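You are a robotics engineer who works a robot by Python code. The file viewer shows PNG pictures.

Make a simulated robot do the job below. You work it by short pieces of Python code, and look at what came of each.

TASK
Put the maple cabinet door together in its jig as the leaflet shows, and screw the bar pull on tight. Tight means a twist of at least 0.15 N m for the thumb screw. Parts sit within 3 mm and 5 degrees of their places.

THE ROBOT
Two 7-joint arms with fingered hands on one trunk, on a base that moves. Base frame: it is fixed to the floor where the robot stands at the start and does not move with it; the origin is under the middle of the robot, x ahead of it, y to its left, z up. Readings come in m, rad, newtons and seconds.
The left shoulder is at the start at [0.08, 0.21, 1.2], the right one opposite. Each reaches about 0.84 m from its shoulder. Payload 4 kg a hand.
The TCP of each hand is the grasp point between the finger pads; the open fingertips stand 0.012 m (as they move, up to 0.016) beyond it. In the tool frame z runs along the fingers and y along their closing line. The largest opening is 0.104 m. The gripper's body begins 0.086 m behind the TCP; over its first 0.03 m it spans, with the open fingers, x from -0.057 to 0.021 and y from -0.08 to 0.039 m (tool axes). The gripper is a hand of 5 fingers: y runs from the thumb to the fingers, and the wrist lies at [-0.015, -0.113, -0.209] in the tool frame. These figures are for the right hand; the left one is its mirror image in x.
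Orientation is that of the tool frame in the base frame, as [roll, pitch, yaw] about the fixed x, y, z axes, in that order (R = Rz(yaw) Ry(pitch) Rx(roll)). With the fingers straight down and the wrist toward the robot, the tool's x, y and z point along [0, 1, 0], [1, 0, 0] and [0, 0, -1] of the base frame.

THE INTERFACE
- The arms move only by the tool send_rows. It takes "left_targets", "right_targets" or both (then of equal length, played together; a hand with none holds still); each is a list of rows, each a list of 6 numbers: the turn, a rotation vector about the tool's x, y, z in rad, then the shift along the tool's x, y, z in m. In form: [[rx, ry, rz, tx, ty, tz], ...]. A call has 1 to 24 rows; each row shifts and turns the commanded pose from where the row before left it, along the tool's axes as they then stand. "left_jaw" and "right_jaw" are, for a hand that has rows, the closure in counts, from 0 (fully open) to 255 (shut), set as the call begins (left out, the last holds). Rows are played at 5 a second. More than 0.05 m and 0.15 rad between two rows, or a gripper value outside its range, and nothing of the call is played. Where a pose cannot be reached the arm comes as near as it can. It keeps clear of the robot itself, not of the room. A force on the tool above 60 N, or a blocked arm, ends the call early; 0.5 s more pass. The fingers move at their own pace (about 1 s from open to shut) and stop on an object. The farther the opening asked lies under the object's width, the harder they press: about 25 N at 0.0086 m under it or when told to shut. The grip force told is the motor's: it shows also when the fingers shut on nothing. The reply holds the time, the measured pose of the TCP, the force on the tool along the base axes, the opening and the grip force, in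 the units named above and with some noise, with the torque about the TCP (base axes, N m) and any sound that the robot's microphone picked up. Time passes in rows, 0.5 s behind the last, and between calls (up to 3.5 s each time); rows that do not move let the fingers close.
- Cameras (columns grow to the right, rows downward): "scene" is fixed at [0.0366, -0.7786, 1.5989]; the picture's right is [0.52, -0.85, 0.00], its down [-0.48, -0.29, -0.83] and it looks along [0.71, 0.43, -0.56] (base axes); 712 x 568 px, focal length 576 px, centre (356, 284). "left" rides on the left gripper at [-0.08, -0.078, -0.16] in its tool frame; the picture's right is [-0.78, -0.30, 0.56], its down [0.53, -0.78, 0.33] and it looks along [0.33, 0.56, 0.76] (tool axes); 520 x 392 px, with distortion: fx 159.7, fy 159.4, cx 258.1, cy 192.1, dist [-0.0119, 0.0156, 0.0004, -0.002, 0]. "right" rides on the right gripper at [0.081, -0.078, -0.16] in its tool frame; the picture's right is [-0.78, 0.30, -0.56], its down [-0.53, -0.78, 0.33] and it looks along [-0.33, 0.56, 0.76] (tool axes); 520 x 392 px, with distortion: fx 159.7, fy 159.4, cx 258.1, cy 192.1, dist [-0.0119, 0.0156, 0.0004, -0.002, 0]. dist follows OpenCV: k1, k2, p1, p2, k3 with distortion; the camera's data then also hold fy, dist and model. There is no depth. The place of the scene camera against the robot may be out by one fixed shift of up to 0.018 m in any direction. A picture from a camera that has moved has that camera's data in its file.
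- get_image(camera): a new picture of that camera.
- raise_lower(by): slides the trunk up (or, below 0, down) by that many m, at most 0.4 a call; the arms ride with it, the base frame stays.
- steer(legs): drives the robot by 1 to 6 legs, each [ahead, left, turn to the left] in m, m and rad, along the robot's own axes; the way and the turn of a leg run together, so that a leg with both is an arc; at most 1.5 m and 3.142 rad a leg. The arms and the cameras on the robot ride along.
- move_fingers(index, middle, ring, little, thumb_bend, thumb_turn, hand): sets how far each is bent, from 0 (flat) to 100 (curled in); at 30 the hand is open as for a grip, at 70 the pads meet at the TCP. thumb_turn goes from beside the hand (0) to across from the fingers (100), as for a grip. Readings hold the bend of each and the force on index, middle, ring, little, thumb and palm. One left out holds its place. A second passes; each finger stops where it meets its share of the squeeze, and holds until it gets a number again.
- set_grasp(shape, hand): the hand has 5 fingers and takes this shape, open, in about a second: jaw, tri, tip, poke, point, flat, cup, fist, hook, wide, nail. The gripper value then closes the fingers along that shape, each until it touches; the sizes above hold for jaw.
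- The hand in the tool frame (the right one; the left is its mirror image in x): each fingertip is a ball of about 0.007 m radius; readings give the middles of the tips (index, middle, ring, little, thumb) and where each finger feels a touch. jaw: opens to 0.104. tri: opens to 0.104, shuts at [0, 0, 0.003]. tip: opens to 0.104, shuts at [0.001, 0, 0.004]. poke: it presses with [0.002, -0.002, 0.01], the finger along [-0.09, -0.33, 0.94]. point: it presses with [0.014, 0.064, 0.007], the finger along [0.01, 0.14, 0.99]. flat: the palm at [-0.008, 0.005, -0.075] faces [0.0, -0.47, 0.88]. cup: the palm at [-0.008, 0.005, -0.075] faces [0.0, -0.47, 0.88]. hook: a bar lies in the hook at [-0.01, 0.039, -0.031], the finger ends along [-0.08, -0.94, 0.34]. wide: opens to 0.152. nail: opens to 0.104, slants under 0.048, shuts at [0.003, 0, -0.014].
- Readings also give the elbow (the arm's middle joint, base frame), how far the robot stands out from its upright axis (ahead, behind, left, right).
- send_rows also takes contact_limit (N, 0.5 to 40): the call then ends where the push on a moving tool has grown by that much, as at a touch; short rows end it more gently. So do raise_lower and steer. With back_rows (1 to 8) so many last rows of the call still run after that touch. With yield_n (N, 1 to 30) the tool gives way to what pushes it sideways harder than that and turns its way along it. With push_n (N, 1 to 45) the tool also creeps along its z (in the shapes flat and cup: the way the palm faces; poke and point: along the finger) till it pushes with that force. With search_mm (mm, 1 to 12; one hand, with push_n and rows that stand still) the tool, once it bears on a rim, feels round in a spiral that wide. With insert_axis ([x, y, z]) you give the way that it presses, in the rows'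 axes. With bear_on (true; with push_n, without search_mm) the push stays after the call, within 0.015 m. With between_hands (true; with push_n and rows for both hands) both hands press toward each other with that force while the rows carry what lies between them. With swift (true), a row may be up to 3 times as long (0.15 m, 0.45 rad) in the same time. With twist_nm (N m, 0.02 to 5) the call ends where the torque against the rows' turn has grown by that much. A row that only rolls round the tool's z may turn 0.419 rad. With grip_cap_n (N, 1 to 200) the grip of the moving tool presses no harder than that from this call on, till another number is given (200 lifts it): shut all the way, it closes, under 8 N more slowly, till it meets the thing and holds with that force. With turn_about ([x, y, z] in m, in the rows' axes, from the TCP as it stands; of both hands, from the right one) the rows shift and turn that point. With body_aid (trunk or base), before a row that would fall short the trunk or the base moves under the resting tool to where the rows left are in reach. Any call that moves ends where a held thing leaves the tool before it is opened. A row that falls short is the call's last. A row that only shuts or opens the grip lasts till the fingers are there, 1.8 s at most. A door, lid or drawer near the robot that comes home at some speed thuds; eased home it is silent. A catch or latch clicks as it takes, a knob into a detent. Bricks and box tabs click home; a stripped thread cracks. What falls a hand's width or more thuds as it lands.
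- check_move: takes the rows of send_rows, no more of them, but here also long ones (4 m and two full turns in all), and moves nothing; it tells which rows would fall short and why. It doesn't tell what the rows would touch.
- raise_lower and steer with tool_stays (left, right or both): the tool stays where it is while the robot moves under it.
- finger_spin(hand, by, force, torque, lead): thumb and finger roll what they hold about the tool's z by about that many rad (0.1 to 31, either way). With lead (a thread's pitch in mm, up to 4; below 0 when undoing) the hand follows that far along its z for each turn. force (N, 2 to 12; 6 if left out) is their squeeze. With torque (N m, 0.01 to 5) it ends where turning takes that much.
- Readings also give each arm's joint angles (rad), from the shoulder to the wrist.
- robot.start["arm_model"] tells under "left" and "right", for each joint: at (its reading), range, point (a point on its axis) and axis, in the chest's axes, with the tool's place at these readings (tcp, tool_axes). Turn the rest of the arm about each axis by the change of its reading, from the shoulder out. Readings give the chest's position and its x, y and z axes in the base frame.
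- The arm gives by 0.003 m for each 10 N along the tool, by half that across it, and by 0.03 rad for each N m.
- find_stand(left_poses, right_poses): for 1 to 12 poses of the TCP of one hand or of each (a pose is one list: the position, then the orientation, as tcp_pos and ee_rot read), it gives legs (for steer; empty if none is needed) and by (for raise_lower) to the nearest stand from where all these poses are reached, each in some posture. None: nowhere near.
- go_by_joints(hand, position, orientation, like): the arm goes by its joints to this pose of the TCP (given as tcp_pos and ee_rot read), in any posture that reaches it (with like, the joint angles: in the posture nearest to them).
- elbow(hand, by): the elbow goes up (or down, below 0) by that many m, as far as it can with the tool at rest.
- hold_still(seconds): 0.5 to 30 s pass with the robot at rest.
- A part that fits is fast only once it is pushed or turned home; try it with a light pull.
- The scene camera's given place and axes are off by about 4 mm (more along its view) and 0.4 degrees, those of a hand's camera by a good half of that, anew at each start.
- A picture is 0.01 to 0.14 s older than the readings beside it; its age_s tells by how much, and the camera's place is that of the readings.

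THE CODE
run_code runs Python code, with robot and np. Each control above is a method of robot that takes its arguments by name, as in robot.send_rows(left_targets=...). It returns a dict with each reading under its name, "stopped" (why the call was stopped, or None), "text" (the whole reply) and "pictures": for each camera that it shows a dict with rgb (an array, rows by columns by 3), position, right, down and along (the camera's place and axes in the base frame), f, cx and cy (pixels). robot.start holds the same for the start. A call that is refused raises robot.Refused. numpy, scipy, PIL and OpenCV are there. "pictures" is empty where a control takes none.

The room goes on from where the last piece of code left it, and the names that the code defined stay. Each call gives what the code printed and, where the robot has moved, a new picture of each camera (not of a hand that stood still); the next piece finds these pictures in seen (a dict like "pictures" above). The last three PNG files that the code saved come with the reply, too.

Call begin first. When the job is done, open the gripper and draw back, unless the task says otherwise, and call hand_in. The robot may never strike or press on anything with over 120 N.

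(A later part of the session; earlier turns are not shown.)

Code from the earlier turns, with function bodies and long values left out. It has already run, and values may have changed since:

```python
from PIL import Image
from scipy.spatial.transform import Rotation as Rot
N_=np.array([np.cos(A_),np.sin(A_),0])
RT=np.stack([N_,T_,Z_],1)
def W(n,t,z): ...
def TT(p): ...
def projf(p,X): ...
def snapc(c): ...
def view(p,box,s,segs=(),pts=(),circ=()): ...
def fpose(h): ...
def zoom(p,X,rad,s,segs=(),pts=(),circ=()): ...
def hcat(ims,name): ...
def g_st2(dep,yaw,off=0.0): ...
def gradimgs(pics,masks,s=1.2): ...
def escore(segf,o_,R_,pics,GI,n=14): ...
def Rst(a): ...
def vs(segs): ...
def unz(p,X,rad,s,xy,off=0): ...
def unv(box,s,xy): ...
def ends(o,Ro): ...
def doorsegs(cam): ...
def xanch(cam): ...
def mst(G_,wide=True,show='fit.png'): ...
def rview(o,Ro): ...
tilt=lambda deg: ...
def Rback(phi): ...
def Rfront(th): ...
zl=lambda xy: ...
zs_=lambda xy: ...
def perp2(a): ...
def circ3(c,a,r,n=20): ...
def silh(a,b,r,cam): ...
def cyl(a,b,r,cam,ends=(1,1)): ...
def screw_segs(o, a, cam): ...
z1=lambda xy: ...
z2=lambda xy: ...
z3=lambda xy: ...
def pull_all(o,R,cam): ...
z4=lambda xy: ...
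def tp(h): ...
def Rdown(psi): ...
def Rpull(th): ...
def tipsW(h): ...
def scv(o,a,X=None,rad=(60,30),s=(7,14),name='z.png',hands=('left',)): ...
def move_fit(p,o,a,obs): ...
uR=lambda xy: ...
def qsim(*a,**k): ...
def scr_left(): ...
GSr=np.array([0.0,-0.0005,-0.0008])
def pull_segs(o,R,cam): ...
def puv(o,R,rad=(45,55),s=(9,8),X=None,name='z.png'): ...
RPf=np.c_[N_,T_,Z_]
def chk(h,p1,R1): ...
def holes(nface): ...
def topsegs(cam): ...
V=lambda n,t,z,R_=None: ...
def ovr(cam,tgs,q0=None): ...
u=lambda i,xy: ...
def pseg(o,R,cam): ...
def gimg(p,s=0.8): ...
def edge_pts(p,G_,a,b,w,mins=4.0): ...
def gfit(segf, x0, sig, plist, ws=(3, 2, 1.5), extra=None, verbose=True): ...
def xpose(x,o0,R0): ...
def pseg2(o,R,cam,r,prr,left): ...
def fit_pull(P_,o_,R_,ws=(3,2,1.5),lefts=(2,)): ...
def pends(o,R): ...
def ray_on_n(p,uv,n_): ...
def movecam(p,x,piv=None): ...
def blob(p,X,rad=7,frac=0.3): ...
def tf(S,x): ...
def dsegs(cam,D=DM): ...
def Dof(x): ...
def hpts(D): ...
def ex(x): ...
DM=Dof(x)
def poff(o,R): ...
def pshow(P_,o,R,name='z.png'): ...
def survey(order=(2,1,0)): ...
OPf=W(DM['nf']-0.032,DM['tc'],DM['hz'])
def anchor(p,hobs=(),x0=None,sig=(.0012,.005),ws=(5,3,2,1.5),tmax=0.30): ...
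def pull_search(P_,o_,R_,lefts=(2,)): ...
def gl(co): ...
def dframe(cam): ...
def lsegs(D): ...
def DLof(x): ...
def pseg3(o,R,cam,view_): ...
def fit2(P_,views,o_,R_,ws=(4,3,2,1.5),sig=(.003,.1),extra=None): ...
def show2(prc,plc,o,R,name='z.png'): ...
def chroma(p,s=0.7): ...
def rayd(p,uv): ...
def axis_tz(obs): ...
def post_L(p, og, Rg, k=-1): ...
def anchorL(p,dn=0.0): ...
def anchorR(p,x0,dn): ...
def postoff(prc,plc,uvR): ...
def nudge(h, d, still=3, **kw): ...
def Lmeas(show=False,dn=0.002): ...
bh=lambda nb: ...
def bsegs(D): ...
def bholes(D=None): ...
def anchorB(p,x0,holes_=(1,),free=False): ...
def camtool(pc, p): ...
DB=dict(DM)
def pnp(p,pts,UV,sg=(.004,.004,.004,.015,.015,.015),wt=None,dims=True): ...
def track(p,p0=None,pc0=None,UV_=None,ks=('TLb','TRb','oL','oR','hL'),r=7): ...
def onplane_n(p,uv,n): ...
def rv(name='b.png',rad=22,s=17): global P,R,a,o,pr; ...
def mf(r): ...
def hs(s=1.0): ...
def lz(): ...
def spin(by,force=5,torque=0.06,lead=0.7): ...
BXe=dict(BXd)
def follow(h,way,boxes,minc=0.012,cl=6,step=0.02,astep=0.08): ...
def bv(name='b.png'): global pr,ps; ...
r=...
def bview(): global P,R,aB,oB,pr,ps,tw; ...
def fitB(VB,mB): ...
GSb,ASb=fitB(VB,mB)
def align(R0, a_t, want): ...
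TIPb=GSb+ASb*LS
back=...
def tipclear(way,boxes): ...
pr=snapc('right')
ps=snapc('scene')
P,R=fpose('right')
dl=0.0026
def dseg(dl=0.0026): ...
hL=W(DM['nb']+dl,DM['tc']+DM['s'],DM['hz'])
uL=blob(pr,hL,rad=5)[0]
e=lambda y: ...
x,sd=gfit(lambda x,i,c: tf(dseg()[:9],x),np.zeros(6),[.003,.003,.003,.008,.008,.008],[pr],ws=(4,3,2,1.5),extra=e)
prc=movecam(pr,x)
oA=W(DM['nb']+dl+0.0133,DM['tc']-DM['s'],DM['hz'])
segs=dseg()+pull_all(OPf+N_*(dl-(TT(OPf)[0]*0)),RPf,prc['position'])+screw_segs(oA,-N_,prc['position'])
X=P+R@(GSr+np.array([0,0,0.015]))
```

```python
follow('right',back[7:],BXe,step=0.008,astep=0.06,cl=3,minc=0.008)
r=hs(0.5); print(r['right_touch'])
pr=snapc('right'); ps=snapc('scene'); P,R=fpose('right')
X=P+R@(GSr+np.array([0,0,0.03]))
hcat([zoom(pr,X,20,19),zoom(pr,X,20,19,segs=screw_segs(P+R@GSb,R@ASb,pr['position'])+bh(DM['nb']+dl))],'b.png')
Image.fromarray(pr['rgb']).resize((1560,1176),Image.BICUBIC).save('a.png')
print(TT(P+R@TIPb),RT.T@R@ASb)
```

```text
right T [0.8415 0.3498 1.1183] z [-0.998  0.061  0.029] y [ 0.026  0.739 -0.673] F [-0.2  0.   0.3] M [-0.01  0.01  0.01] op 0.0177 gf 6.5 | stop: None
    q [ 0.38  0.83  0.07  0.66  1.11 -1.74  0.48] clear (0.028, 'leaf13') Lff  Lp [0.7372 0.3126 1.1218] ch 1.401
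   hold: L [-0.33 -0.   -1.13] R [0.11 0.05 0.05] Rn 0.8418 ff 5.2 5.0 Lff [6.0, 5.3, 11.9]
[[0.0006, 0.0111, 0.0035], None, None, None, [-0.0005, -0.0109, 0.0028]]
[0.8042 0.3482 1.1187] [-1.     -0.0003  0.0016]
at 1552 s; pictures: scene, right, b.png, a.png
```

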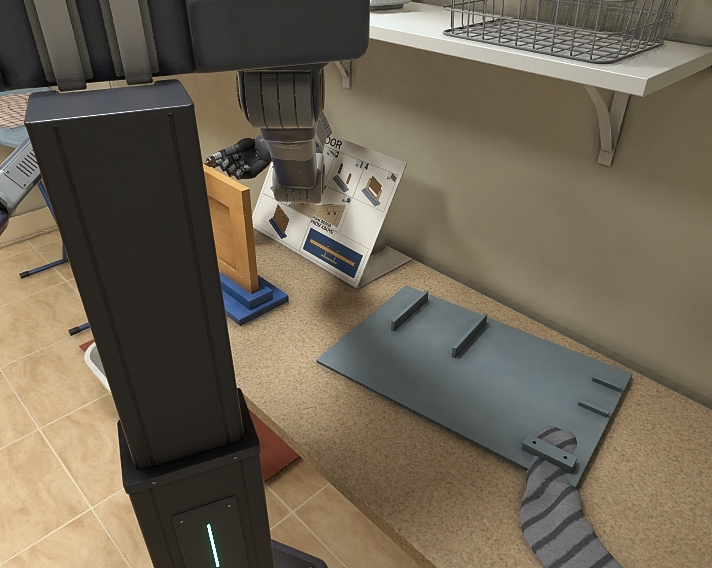

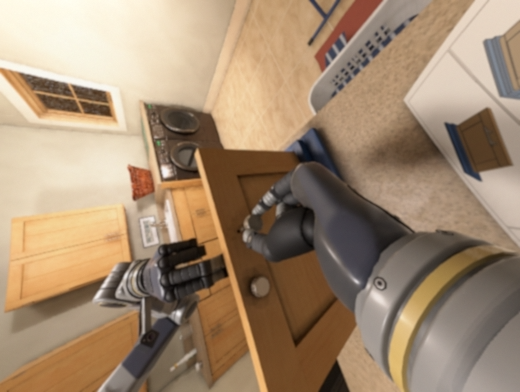

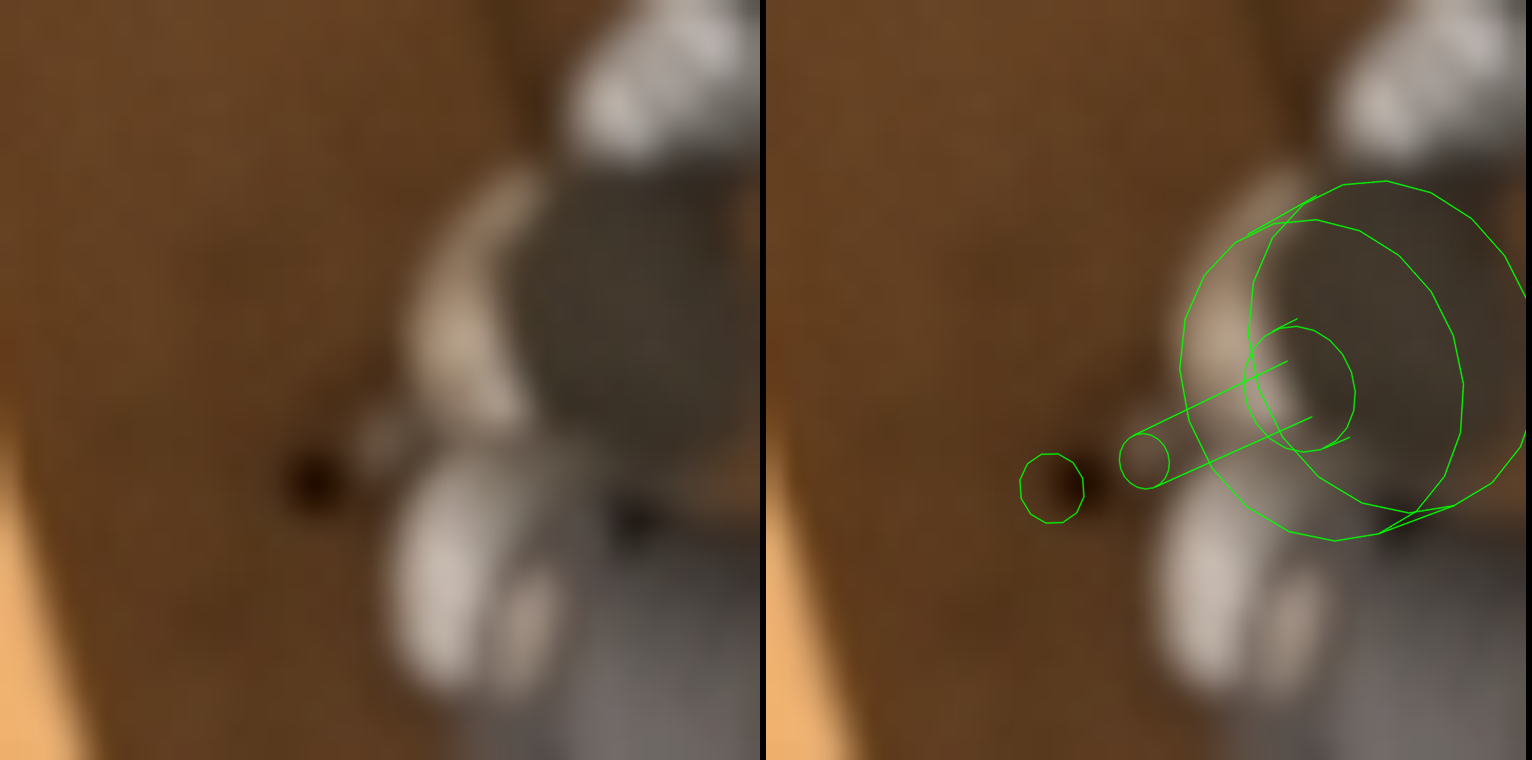

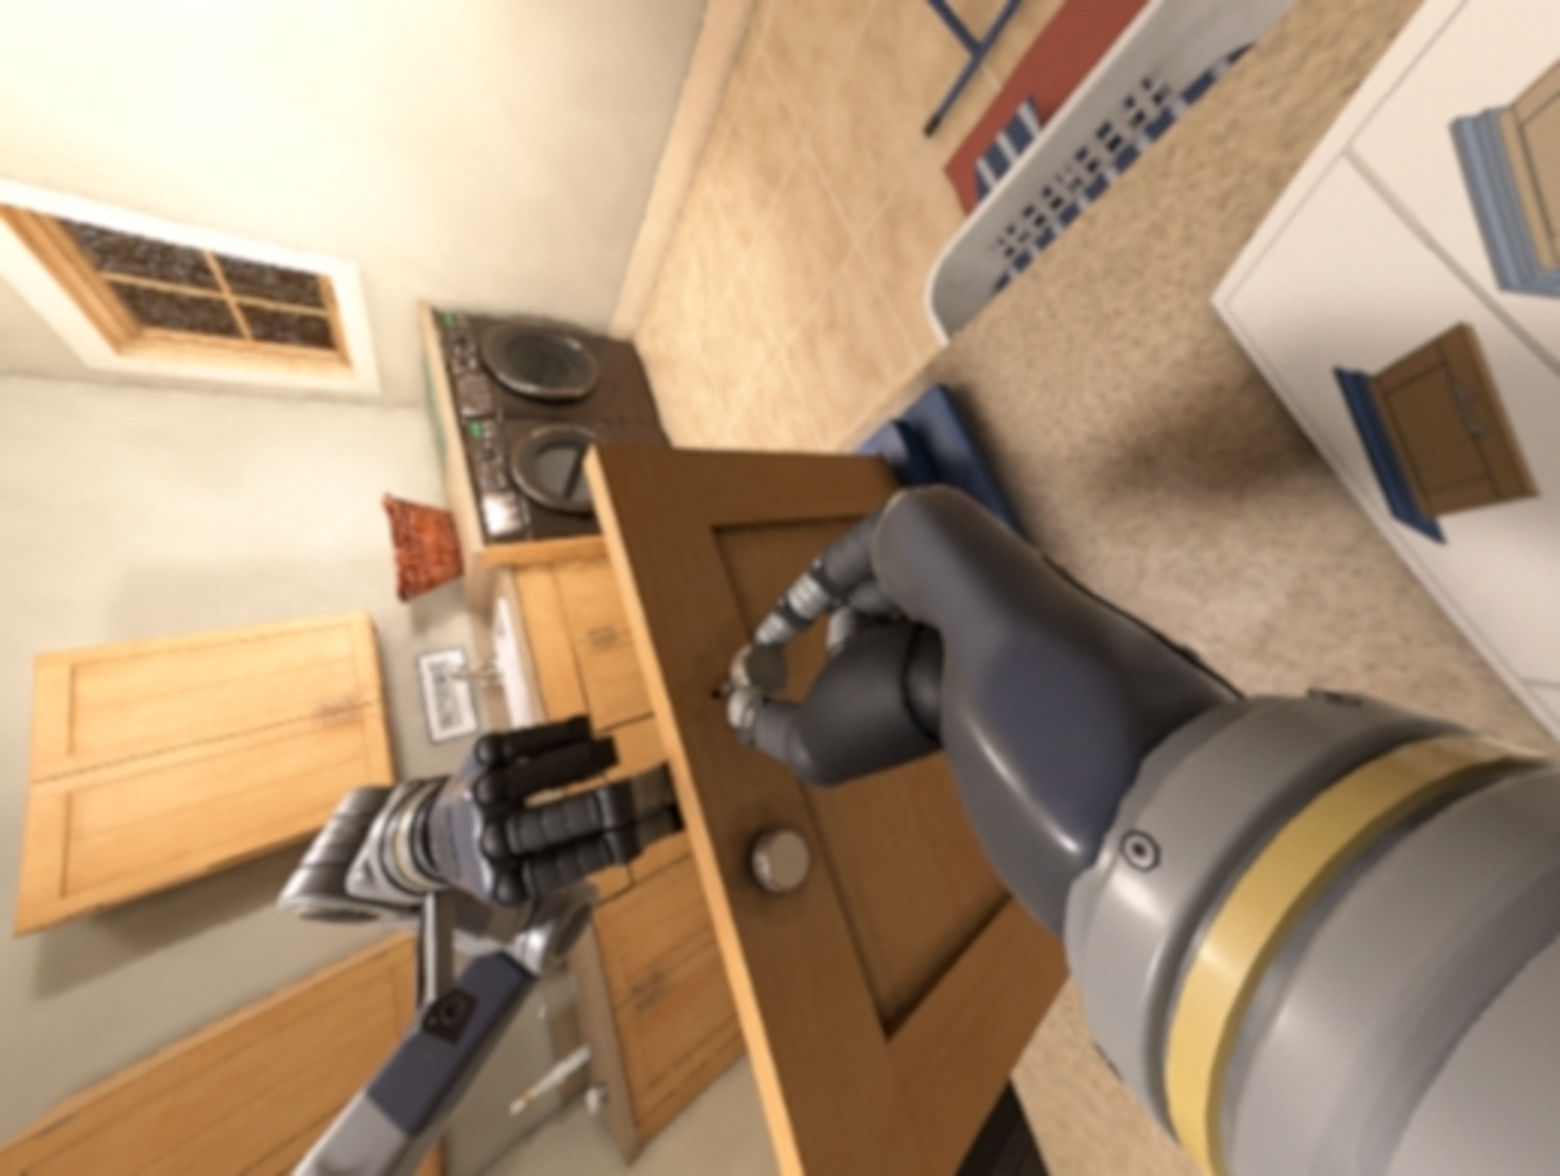

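```python
def dseg2(dl=0.0026):
    nf,nb_=DM['nf']+dl,DM['nb']+dl; zt=DM['zt']; t0,t1=0.1297,0.4923
    S=[(W(nb_,a_,zt),W(nb_,b_,zt)) for a_,b_ in((0.16,0.22),(0.22,0.28),(0.28,0.34),(0.34,0.41),(0.41,t1-.004))]
    S+=[(W(nb_,t1,zt-.05),W(nb_,t1,zt-.17))]
    return S
nbk=DM['nb']+dl
pts2={'TLb':W(nbk,DB['t1']-0.0002,DB['zt']),'oL':W(nbk,DB['t1']-0.0523-0.0017,DB['zb']+0.0003),'oR':W(nbk,DB['t0']+0.0523+0.0017,DB['zb']+0.0003)}
hcat([zoom(pr,X,14,14,circ=[(X,0.001)]) for X in pts2.values()]+[zoom(pr,W(nbk+0.0133,0.2729,1.1186),14,14,segs=screw_segs(W(nbk+0.0133,0.2729,1.1186),-N_,pr['position']))],'a.png')
```

```text
at 1552 s; pictures: a.png
```

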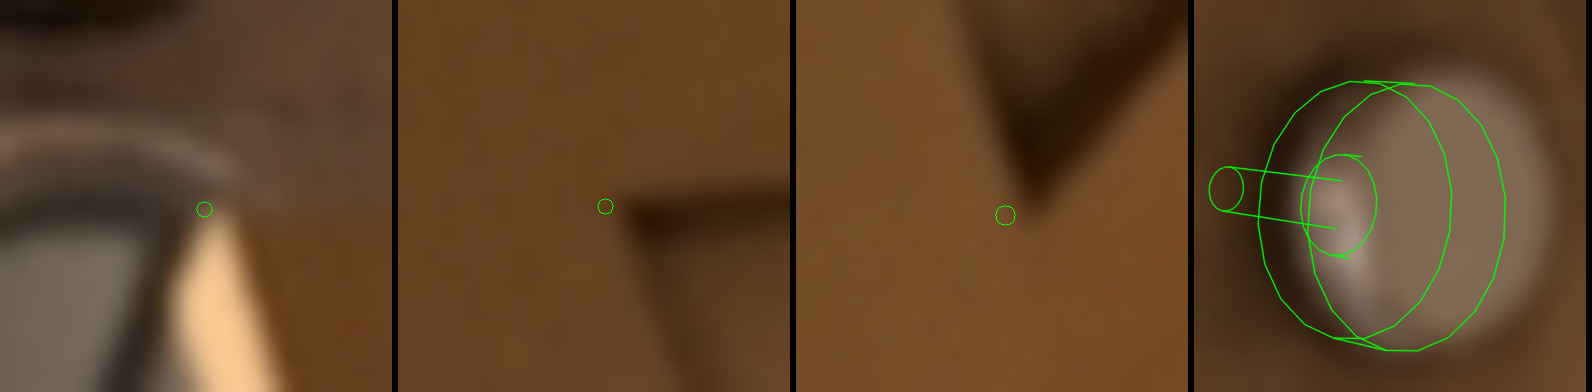

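```python
obs={'TLb':(224,208),'oL':(623-398,204),'oR':(1030-796,222)}
UV={k:np.array(unz(pr,pts2[k],14,14,obs[k])) for k in obs}
hL=W(nbk,DM['tc']+DM['s'],DM['hz']); pts2['hL']=hL; UV['hL']=blob(pr,hL+RT@np.array([0,0,-0.002]),rad=3)[0]
for k in UV: print(k,np.round(UV[k]-projf(pr,pts2[k])[0],2))
prc,xB,Cv=pnp(pr,pts2,UV,wt={'hL':0.15},dims=False)
f_,M=camtool(prc,pr)
# in-hand tip as seen now
tipW=P+R@TIPb; utip=np.array(unz(pr,P+R@(GSr+np.array([0,0,0.03])),20,19,(378,450)))
d=np.ravel(rayd(pr,utip)); tipS=pr['position']+d*((tipW-pr['position'])@d)/(d@d)
print('tip - hole',np.round(RT.T@(f_(tipW)-hL)*1000,1),np.round(RT.T@(f_(tipS)-hL)*1000,1),'axis',RT.T@(M@R@ASb))
sm=[RT.T@(camtool(movecam(pr,x[:6]),pr)[0](tipW)-hL)*1000 for x in np.random.multivariate_normal(xB,Cv,200)]; print(np.std(sm,0))
```

```text
TLb [ 1.44 -0.09]
oL [ 1.27 -0.15]
oR [1.8  0.49]
hL [ 1.85 -0.38]
[ 0.8 -0.4  0.6 -0.1  0.8 -0.4 -0.9  0.4  0.5 -0.1 -0.4 -0.2  0.3  0.3  0.   0.   0. ]
x [ 1.9 -0.5 -1.7 -2.9  4.6  4.2  0.   0.   0. ] sd [ 0.5  0.2  0.3  2.4 12.8  3.9  1.   2.   1. ]
tip - hole [13.9 -0.7  2. ] [14.1 -0.   1.8] axis [-1.      0.0039 -0.003 ]
[0.497  0.2423 0.3167]
at 1552 s; pictures: none, as the robot has not moved
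```

```python
r=nudge('right',[-0.009,0.0002,-0.0019],still=3,contact_limit=2)
def rvb(rad=16,s=24,name='b.png'):
    global pr,P,R
    pr=snapc('right'); P,R=fpose('right'); X=P+R@TIPb
    hcat([zoom(pr,X,rad,s),zoom(pr,X,rad,s,segs=screw_segs(P+R@GSb,R@ASb,pr['position']))],name); print('tip',TT(X))
rvb()
```

```text
right T [0.8335 0.3499 1.1167] z [-0.998  0.064  0.028] y [ 0.028  0.739 -0.673] F [-0.1 -0.  -0.2] M [-0.    0.01  0.03] op 0.0177 gf 6.0 | stop: None
  > left_mean force (n t z) [-0.07 -0.25 -0.91]
tip [0.7958 0.3476 1.1159]
at 1555 s; pictures: scene, right, b.png
```

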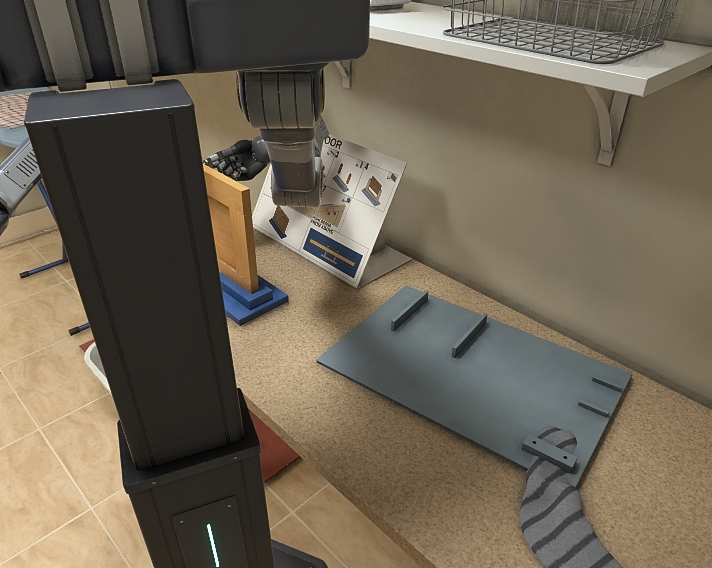

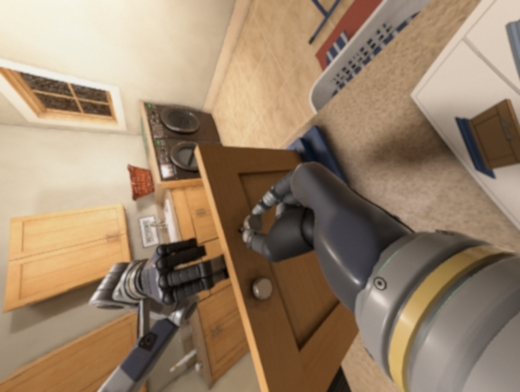

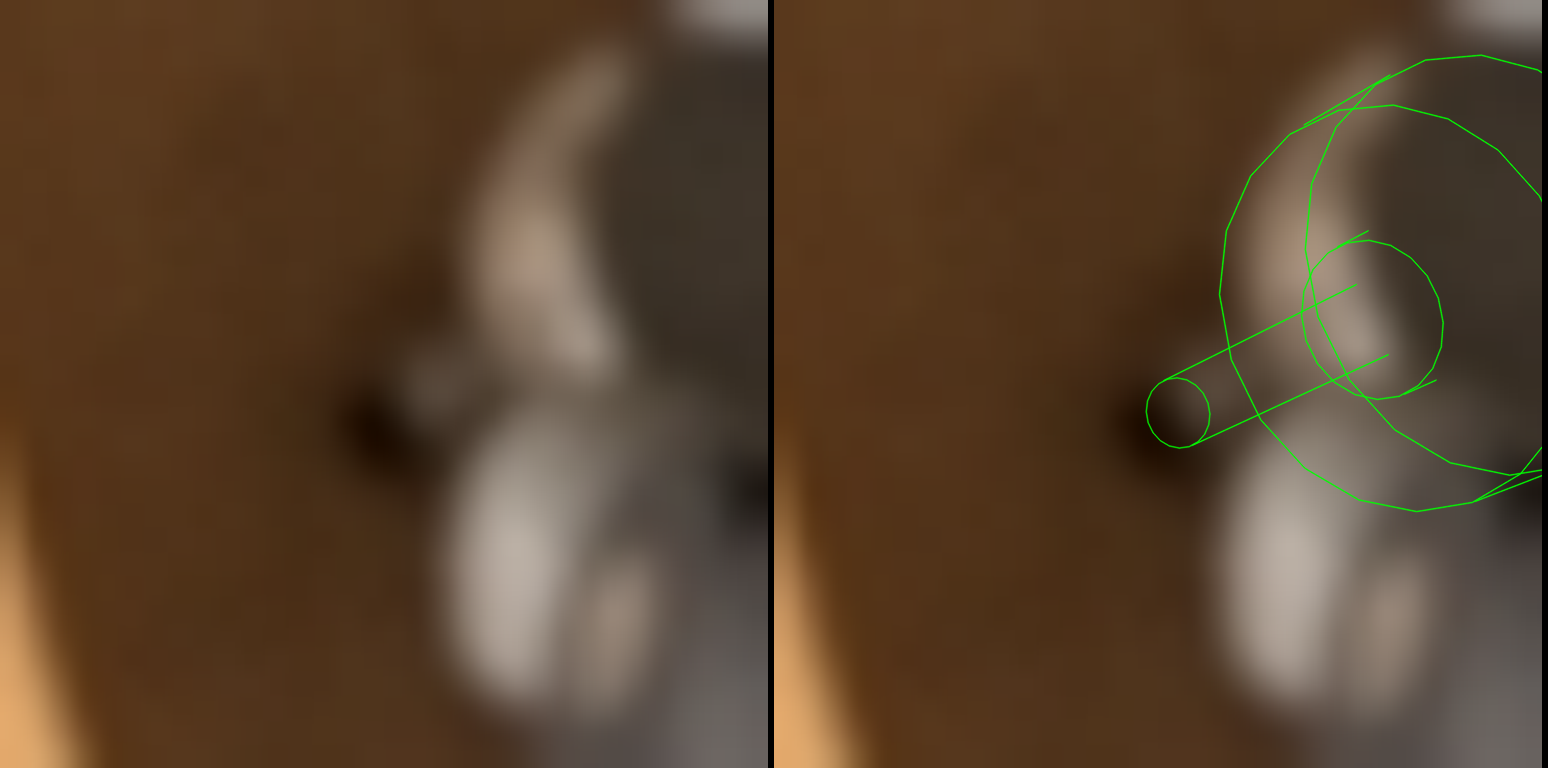

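```python
r=nudge('right',[-0.001,-0.0007,0],still=1,contact_limit=2)
r=nudge('right',[-0.008,0,0],still=2,contact_limit=1.5,step=0.0007)
r=hs(1.0); print(r['right_touch'])
rvb()
```

```text
right T [0.8326 0.3489 1.1153] z [-0.998  0.064  0.028] y [ 0.028  0.739 -0.673] F [0.7 0.2 0.3] M [ 0.03 -0.02  0.02] op 0.0177 gf 5.5 | stop: None
right T [0.8295 0.3474 1.1156] z [-0.998  0.064  0.028] y [ 0.028  0.739 -0.673] F [ 0.9 -0.2 -1.1] M [0. 0. 0.] op 0.0177 gf 6.2 | stop: stopped in row 8 (right hand): the force on the tool changed by as much as was asked; the commanded pose now lies on the row's line, as far along as the tool got
  > stopped in row 8 (right hand): the force on the tool changed by as much as was asked; the commanded pose now lies on the row's line, as far along as the tool got
   hold: L [-1.17 -0.11 -1.24] R [ 1.26  0.18 -0.42] Rn 0.8294 ff 5.3 5.1 Lff [5.9, 4.8, 12.2]
[[-0.0008, 0.0113, 0.0044], None, None, None, [0.0001, -0.0107, 0.0021]]
tip [0.7916 0.3461 1.116 ]
at 1559 s; pictures: scene, right, b.png
```

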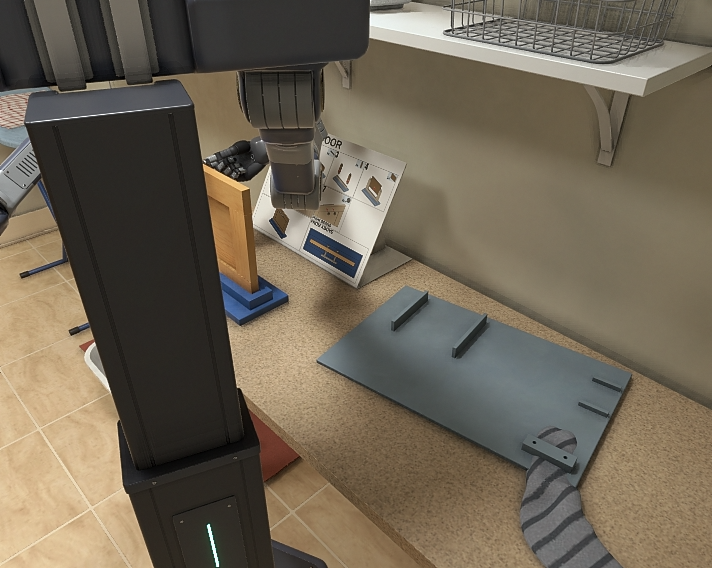

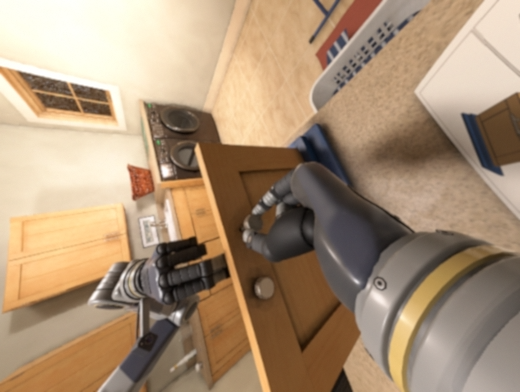

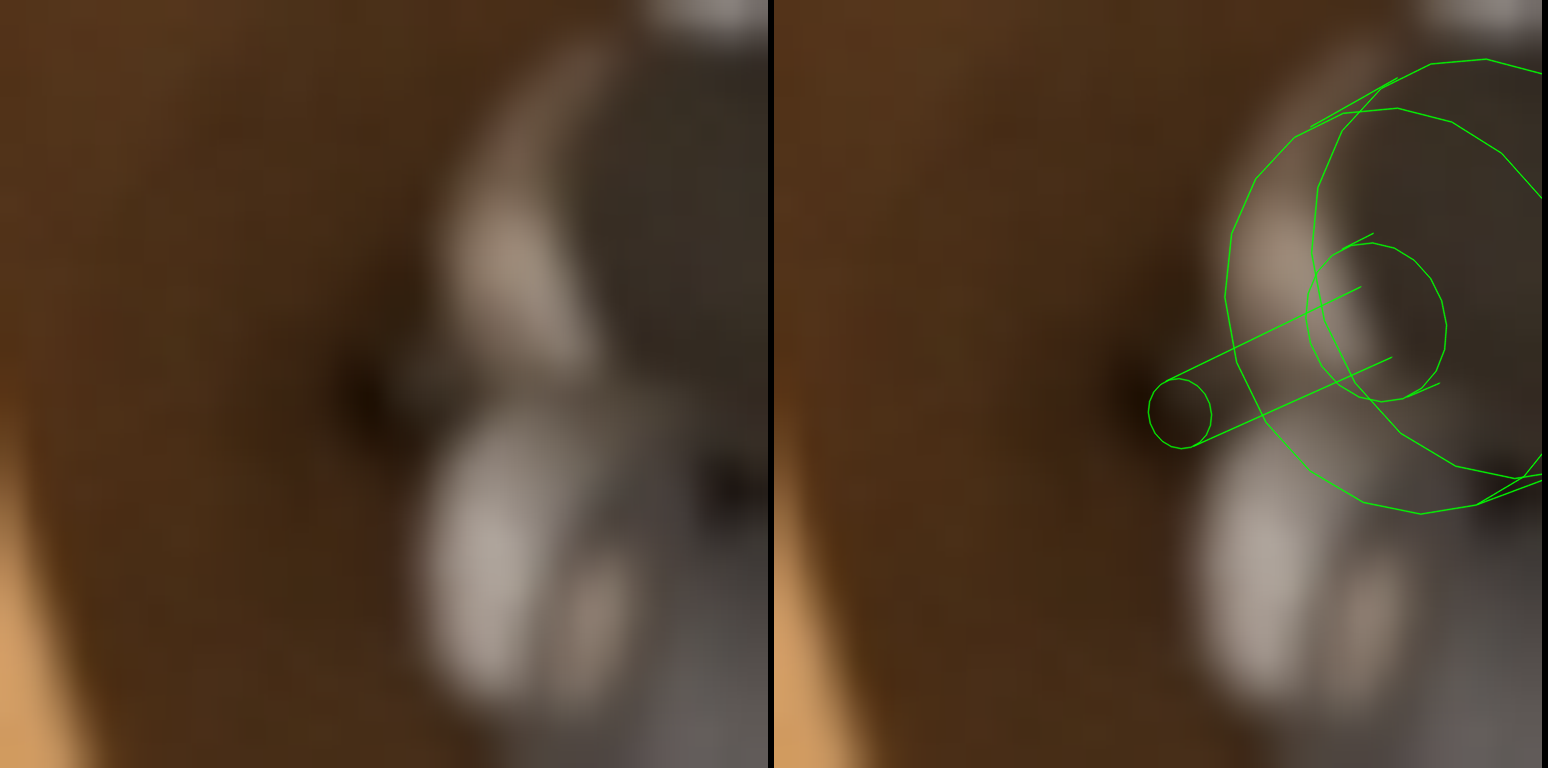

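```python
r=nudge('right',[0.0018,0,0],still=1)
r=nudge('right',[0,0.0003,0.0017],still=2)
rvb(name='a.png')
r=nudge('right',[-0.005,0,0],still=2,contact_limit=1.5,step=0.0006)
r=hs(1.0); print(r['right_touch'])
rvb()
```

```text
right T [0.8298 0.3494 1.1161] z [-0.998  0.062  0.028] y [ 0.027  0.739 -0.673] F [-0.5 -1.  -0.4] M [0.02 0.01 0.02] op 0.0177 gf 5.7 | stop: None
right T [0.8301 0.3487 1.1173] z [-0.998  0.064  0.028] y [ 0.028  0.739 -0.673] F [ 0.8 -0.3  0.3] M [ 0.01 -0.02  0.04] op 0.0177 gf 6.0 | stop: None
  > left_mean force (n t z) [-0.21 -0.55 -0.82]
tip [0.7927 0.3469 1.1179]
right T [0.8251 0.35   1.1174] z [-0.998  0.062  0.028] y [ 0.027  0.739 -0.673] F [ 1.7  0.2 -0.9] M [ 0.   -0.01  0.01] op 0.0177 gf 5.7 | stop: None
  > left_mean force (n t z) [-0.06  0.08 -0.64]
   hold: L [ 0.04  0.09 -0.91] R [ 0.12  0.04 -0.11] Rn 0.8252 ff 5.2 5.0 Lff [7.2, 5.0, 12.4]
[[0.0007, 0.011, 0.0033], None, None, None, [0.0005, -0.0109, 0.0031]]
tip [0.787  0.3486 1.1181]
at 1564 s; pictures: scene, right, a.png, b.png
```

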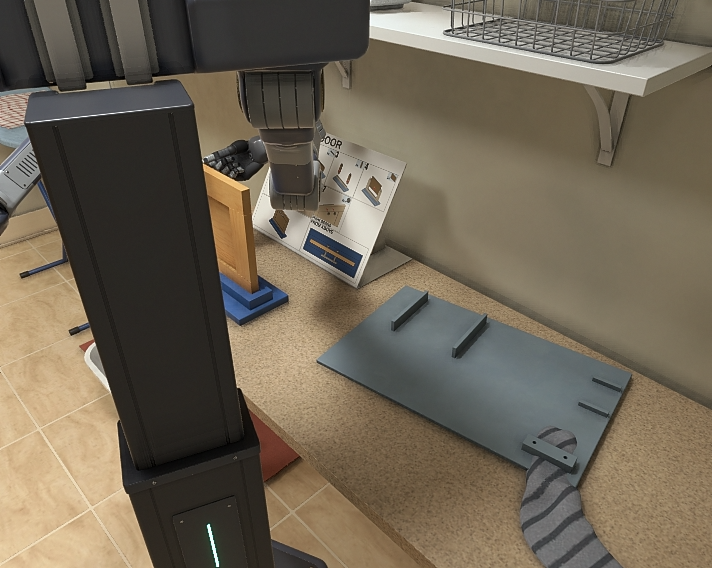

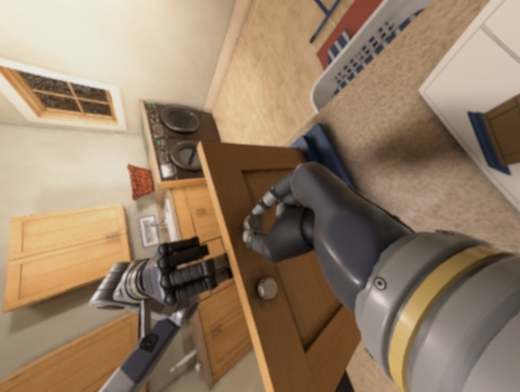

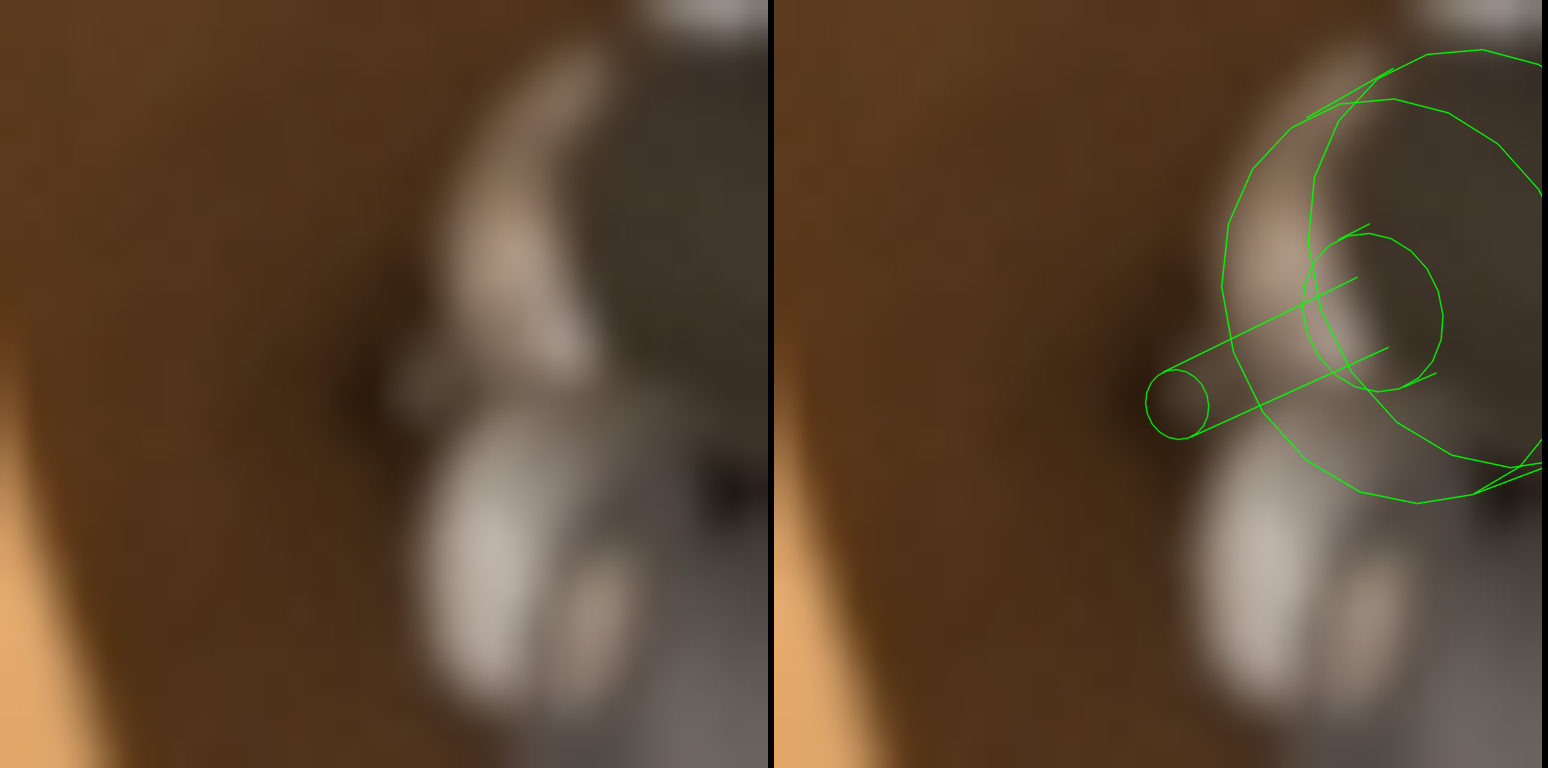

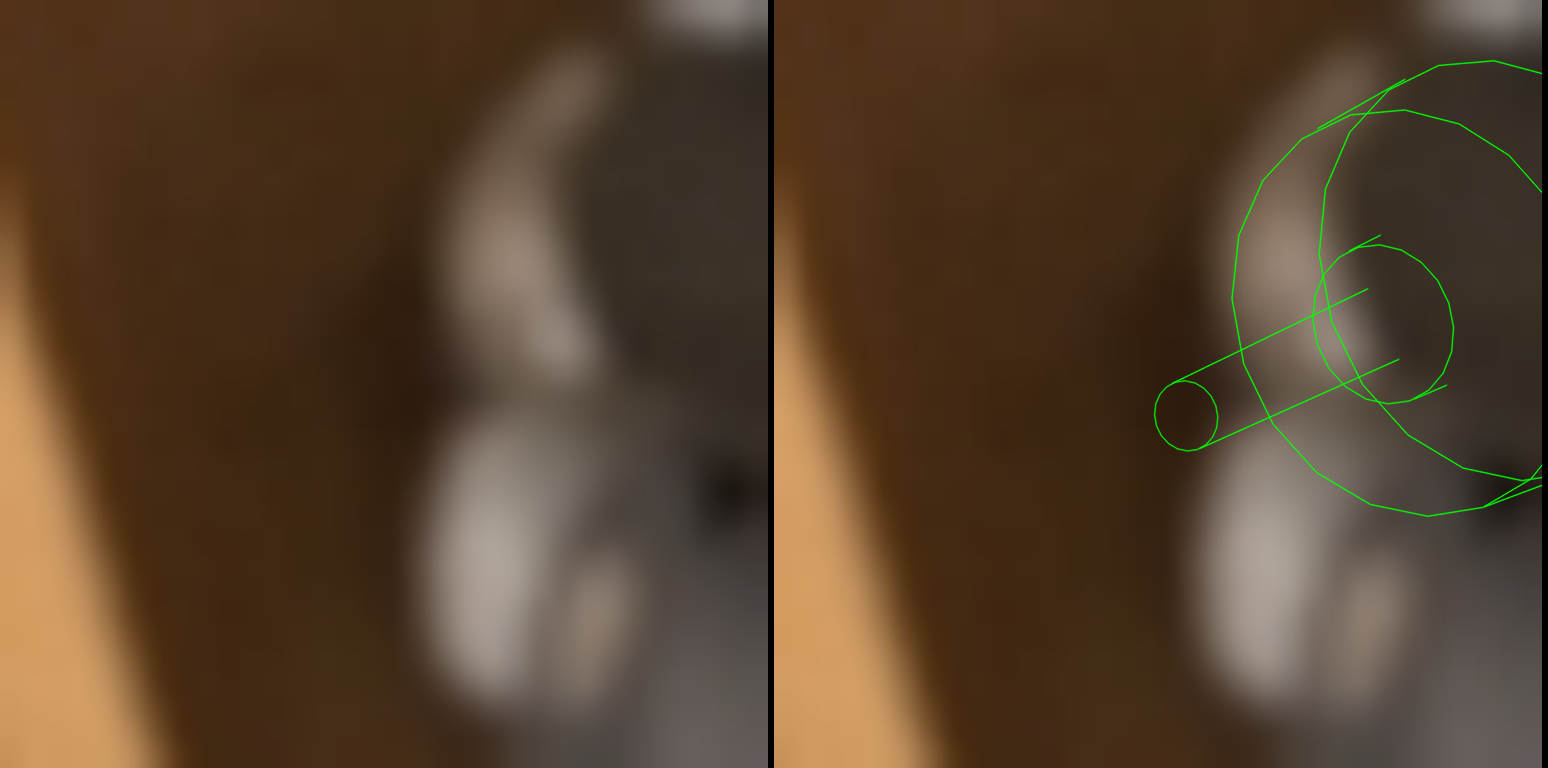

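```python
for k in range(3):
    r=nudge('right',[-0.004,0,0],still=1,contact_limit=1.8,step=0.0007); st=r['stopped']
    r=hs(1.0)
    if st: break
if not st:
  for k in range(5):
    r=nudge('right',[-0.0011,0,0],still=1,contact_limit=2.0,step=0.0005); st=r['stopped']
    r=hs(1.0)
    if st or mf(r)['right'][0]>1.0: break
print(r['right_touch']); rvb(22,17)
```

```text
right T [0.8212 0.3512 1.1176] z [-0.998  0.062  0.028] y [ 0.027  0.739 -0.673] F [ 0.3 -1.  -0.3] M [-0.01  0.05  0.  ] op 0.0177 gf 6.3 | stop: None
   hold: L [-0.31 -0.19 -0.95] R [ 0.29 -0.27  0.17] Rn 0.8213 ff 5.2 5.2 Lff [6.7, 4.7, 11.8]
right T [0.8164 0.3512 1.1196] z [-0.998  0.064  0.028] y [ 0.028  0.739 -0.673] F [-0.1  0.4  0.4] M [ 0.03 -0.01  0.  ] op 0.0177 gf 6.6 | stop: None
   hold: L [ 0.06  0.41 -0.96] R [ 0.05 -0.05 -0.07] Rn 0.8164 ff 5.2 5.0 Lff [6.7, 4.6, 11.8]
right T [0.8124 0.3512 1.1192] z [-0.998  0.064  0.028] y [ 0.028  0.739 -0.673] F [-0.2 -0.8 -0.3] M [-0.02  0.05 -0.01] op 0.0178 gf 5.8 | stop: None
   hold: L [-0.23 -0.05 -0.89] R [ 0.28 -0.12 -0.23] Rn 0.8124 ff 5.2 5.3 Lff [6.7, 4.6, 11.9]
right T [0.8113 0.352  1.1187] z [-0.998  0.062  0.028] y [ 0.027  0.739 -0.673] F [0.2 0.1 0. ] M [0.01 0.01 0.01] op 0.0178 gf 5.5 | stop: None
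   hold: L [-0.58  0.15 -1.52] R [ 0.48 -0.37 -0.5 ] Rn 0.8113 ff 5.0 5.2 Lff [6.7, 5.0, 12.8]
right T [0.8101 0.3507 1.1189] z [-0.998  0.062  0.028] y [ 0.027  0.739 -0.673] F [ 0.2 -0.   0.3] M [-0.04  0.01  0.04] op 0.0178 gf 6.0 | stop: None
   hold: L [-0.62  0.5  -1.16] R [ 0.52 -0.68 -0.35] Rn 0.8100 ff 4.8 5.3 Lff [6.1, 5.2, 12.3]
right T [0.8088 0.3509 1.1199] z [-0.998  0.062  0.028] y [ 0.027  0.739 -0.673] F [ 1.   0.1 -0.6] M [-0.03 -0.02  0.02] op 0.0176 gf 2.9 | stop: None
   hold: L [-0.14  0.42 -1.24] R [ 0.05 -0.28 -0.58] Rn 0.8087 ff 2.6 2.8 Lff [6.9, 5.1, 12.4]
right T [0.8097 0.3503 1.1191] z [-0.998  0.064  0.028] y [ 0.028  0.739 -0.673] F [ 0.1 -0.1  0.1] M [ 0.03 -0.    0.  ] op 0.0176 gf 3.0 | stop: None
   hold: L [-0.83  0.14 -1.52] R [ 0.75 -0.44 -0.4 ] Rn 0.8097 ff 2.8 3.0 Lff [6.8, 4.7, 12.7]
right T [0.8072 0.3521 1.1182] z [-0.998  0.062  0.028] y [ 0.027  0.739 -0.673] F [ 2.8  0.8 -0.7] M [ 0.02 -0.01  0.  ] op 0.0172 gf 2.8 | stop: None
   hold: L [-2.07 -0.28 -1.86] R [ 1.78  0.48 -0.18] Rn 0.8069 ff 3.1 3.0 Lff [6.4, 4.5, 13.0]
[[-0.0005, 0.011, 0.0047], None, None, None, [0.0, -0.0114, 0.0029]]
tip [0.7693 0.3499 1.1181]
at 1582 s; pictures: scene, right, b.png
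```

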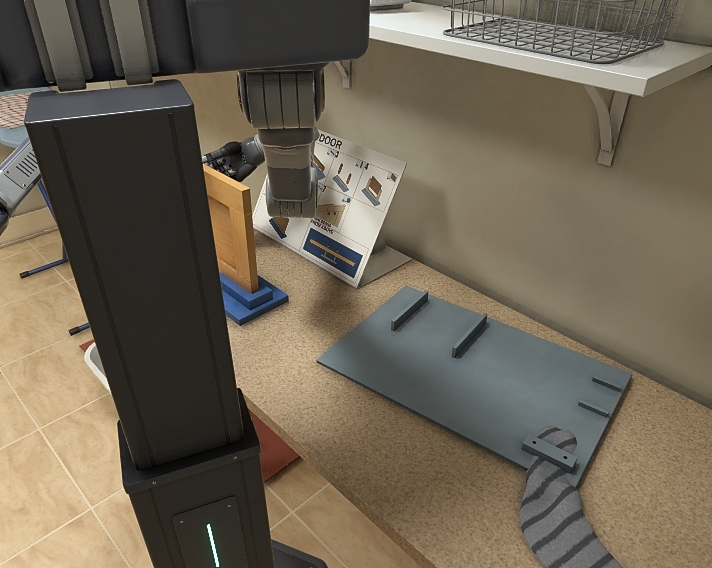

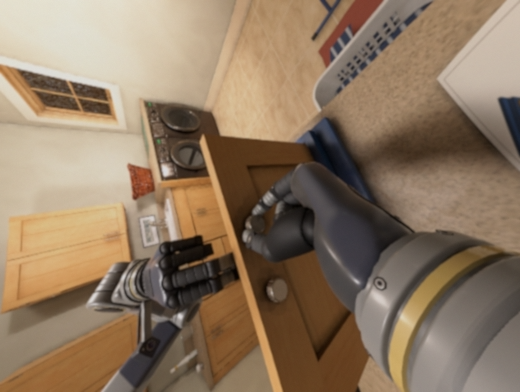

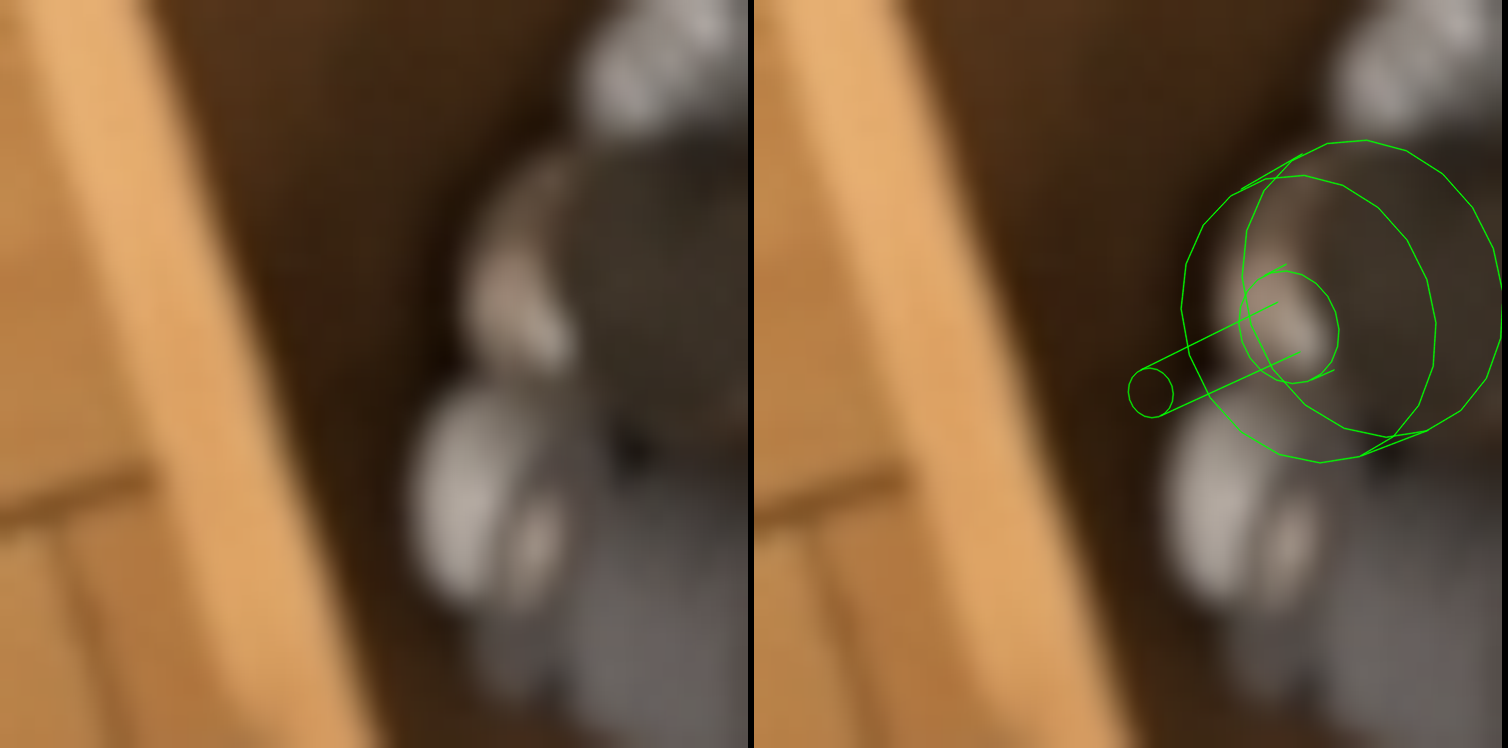

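```python
r=spin(4.0)
r=hs(1.0); print(r['right_fingertips'])
rv()
```

```text
spin: ['time: 1597.0', 'fingers rolled: 3.962', 'strokes: 7'] | stop None
right T [0.8069 0.3522 1.1181] z [-0.998  0.064  0.028] y [ 0.028  0.739 -0.673] F [-0.1  0.5 -0.8] M [ 0.01 -0.02  0.01] op 0.024 gf 0.0 | stop: None
   hold: L [ 0.17  0.26 -1.02] R [ 0.1   0.02 -0.15] Rn 0.8069 ff 0.0 0.0 Lff [5.9, 5.6, 12.1]
[[0.0007, 0.0212, 0.0042], [-0.0076, -0.0032, -0.0464], [-0.0249, -0.007, -0.0568], [-0.036, -0.0083, -0.0603], [-0.0003, -0.0208, 0.0033]]
at 1598 s; pictures: scene, right, b.png
```

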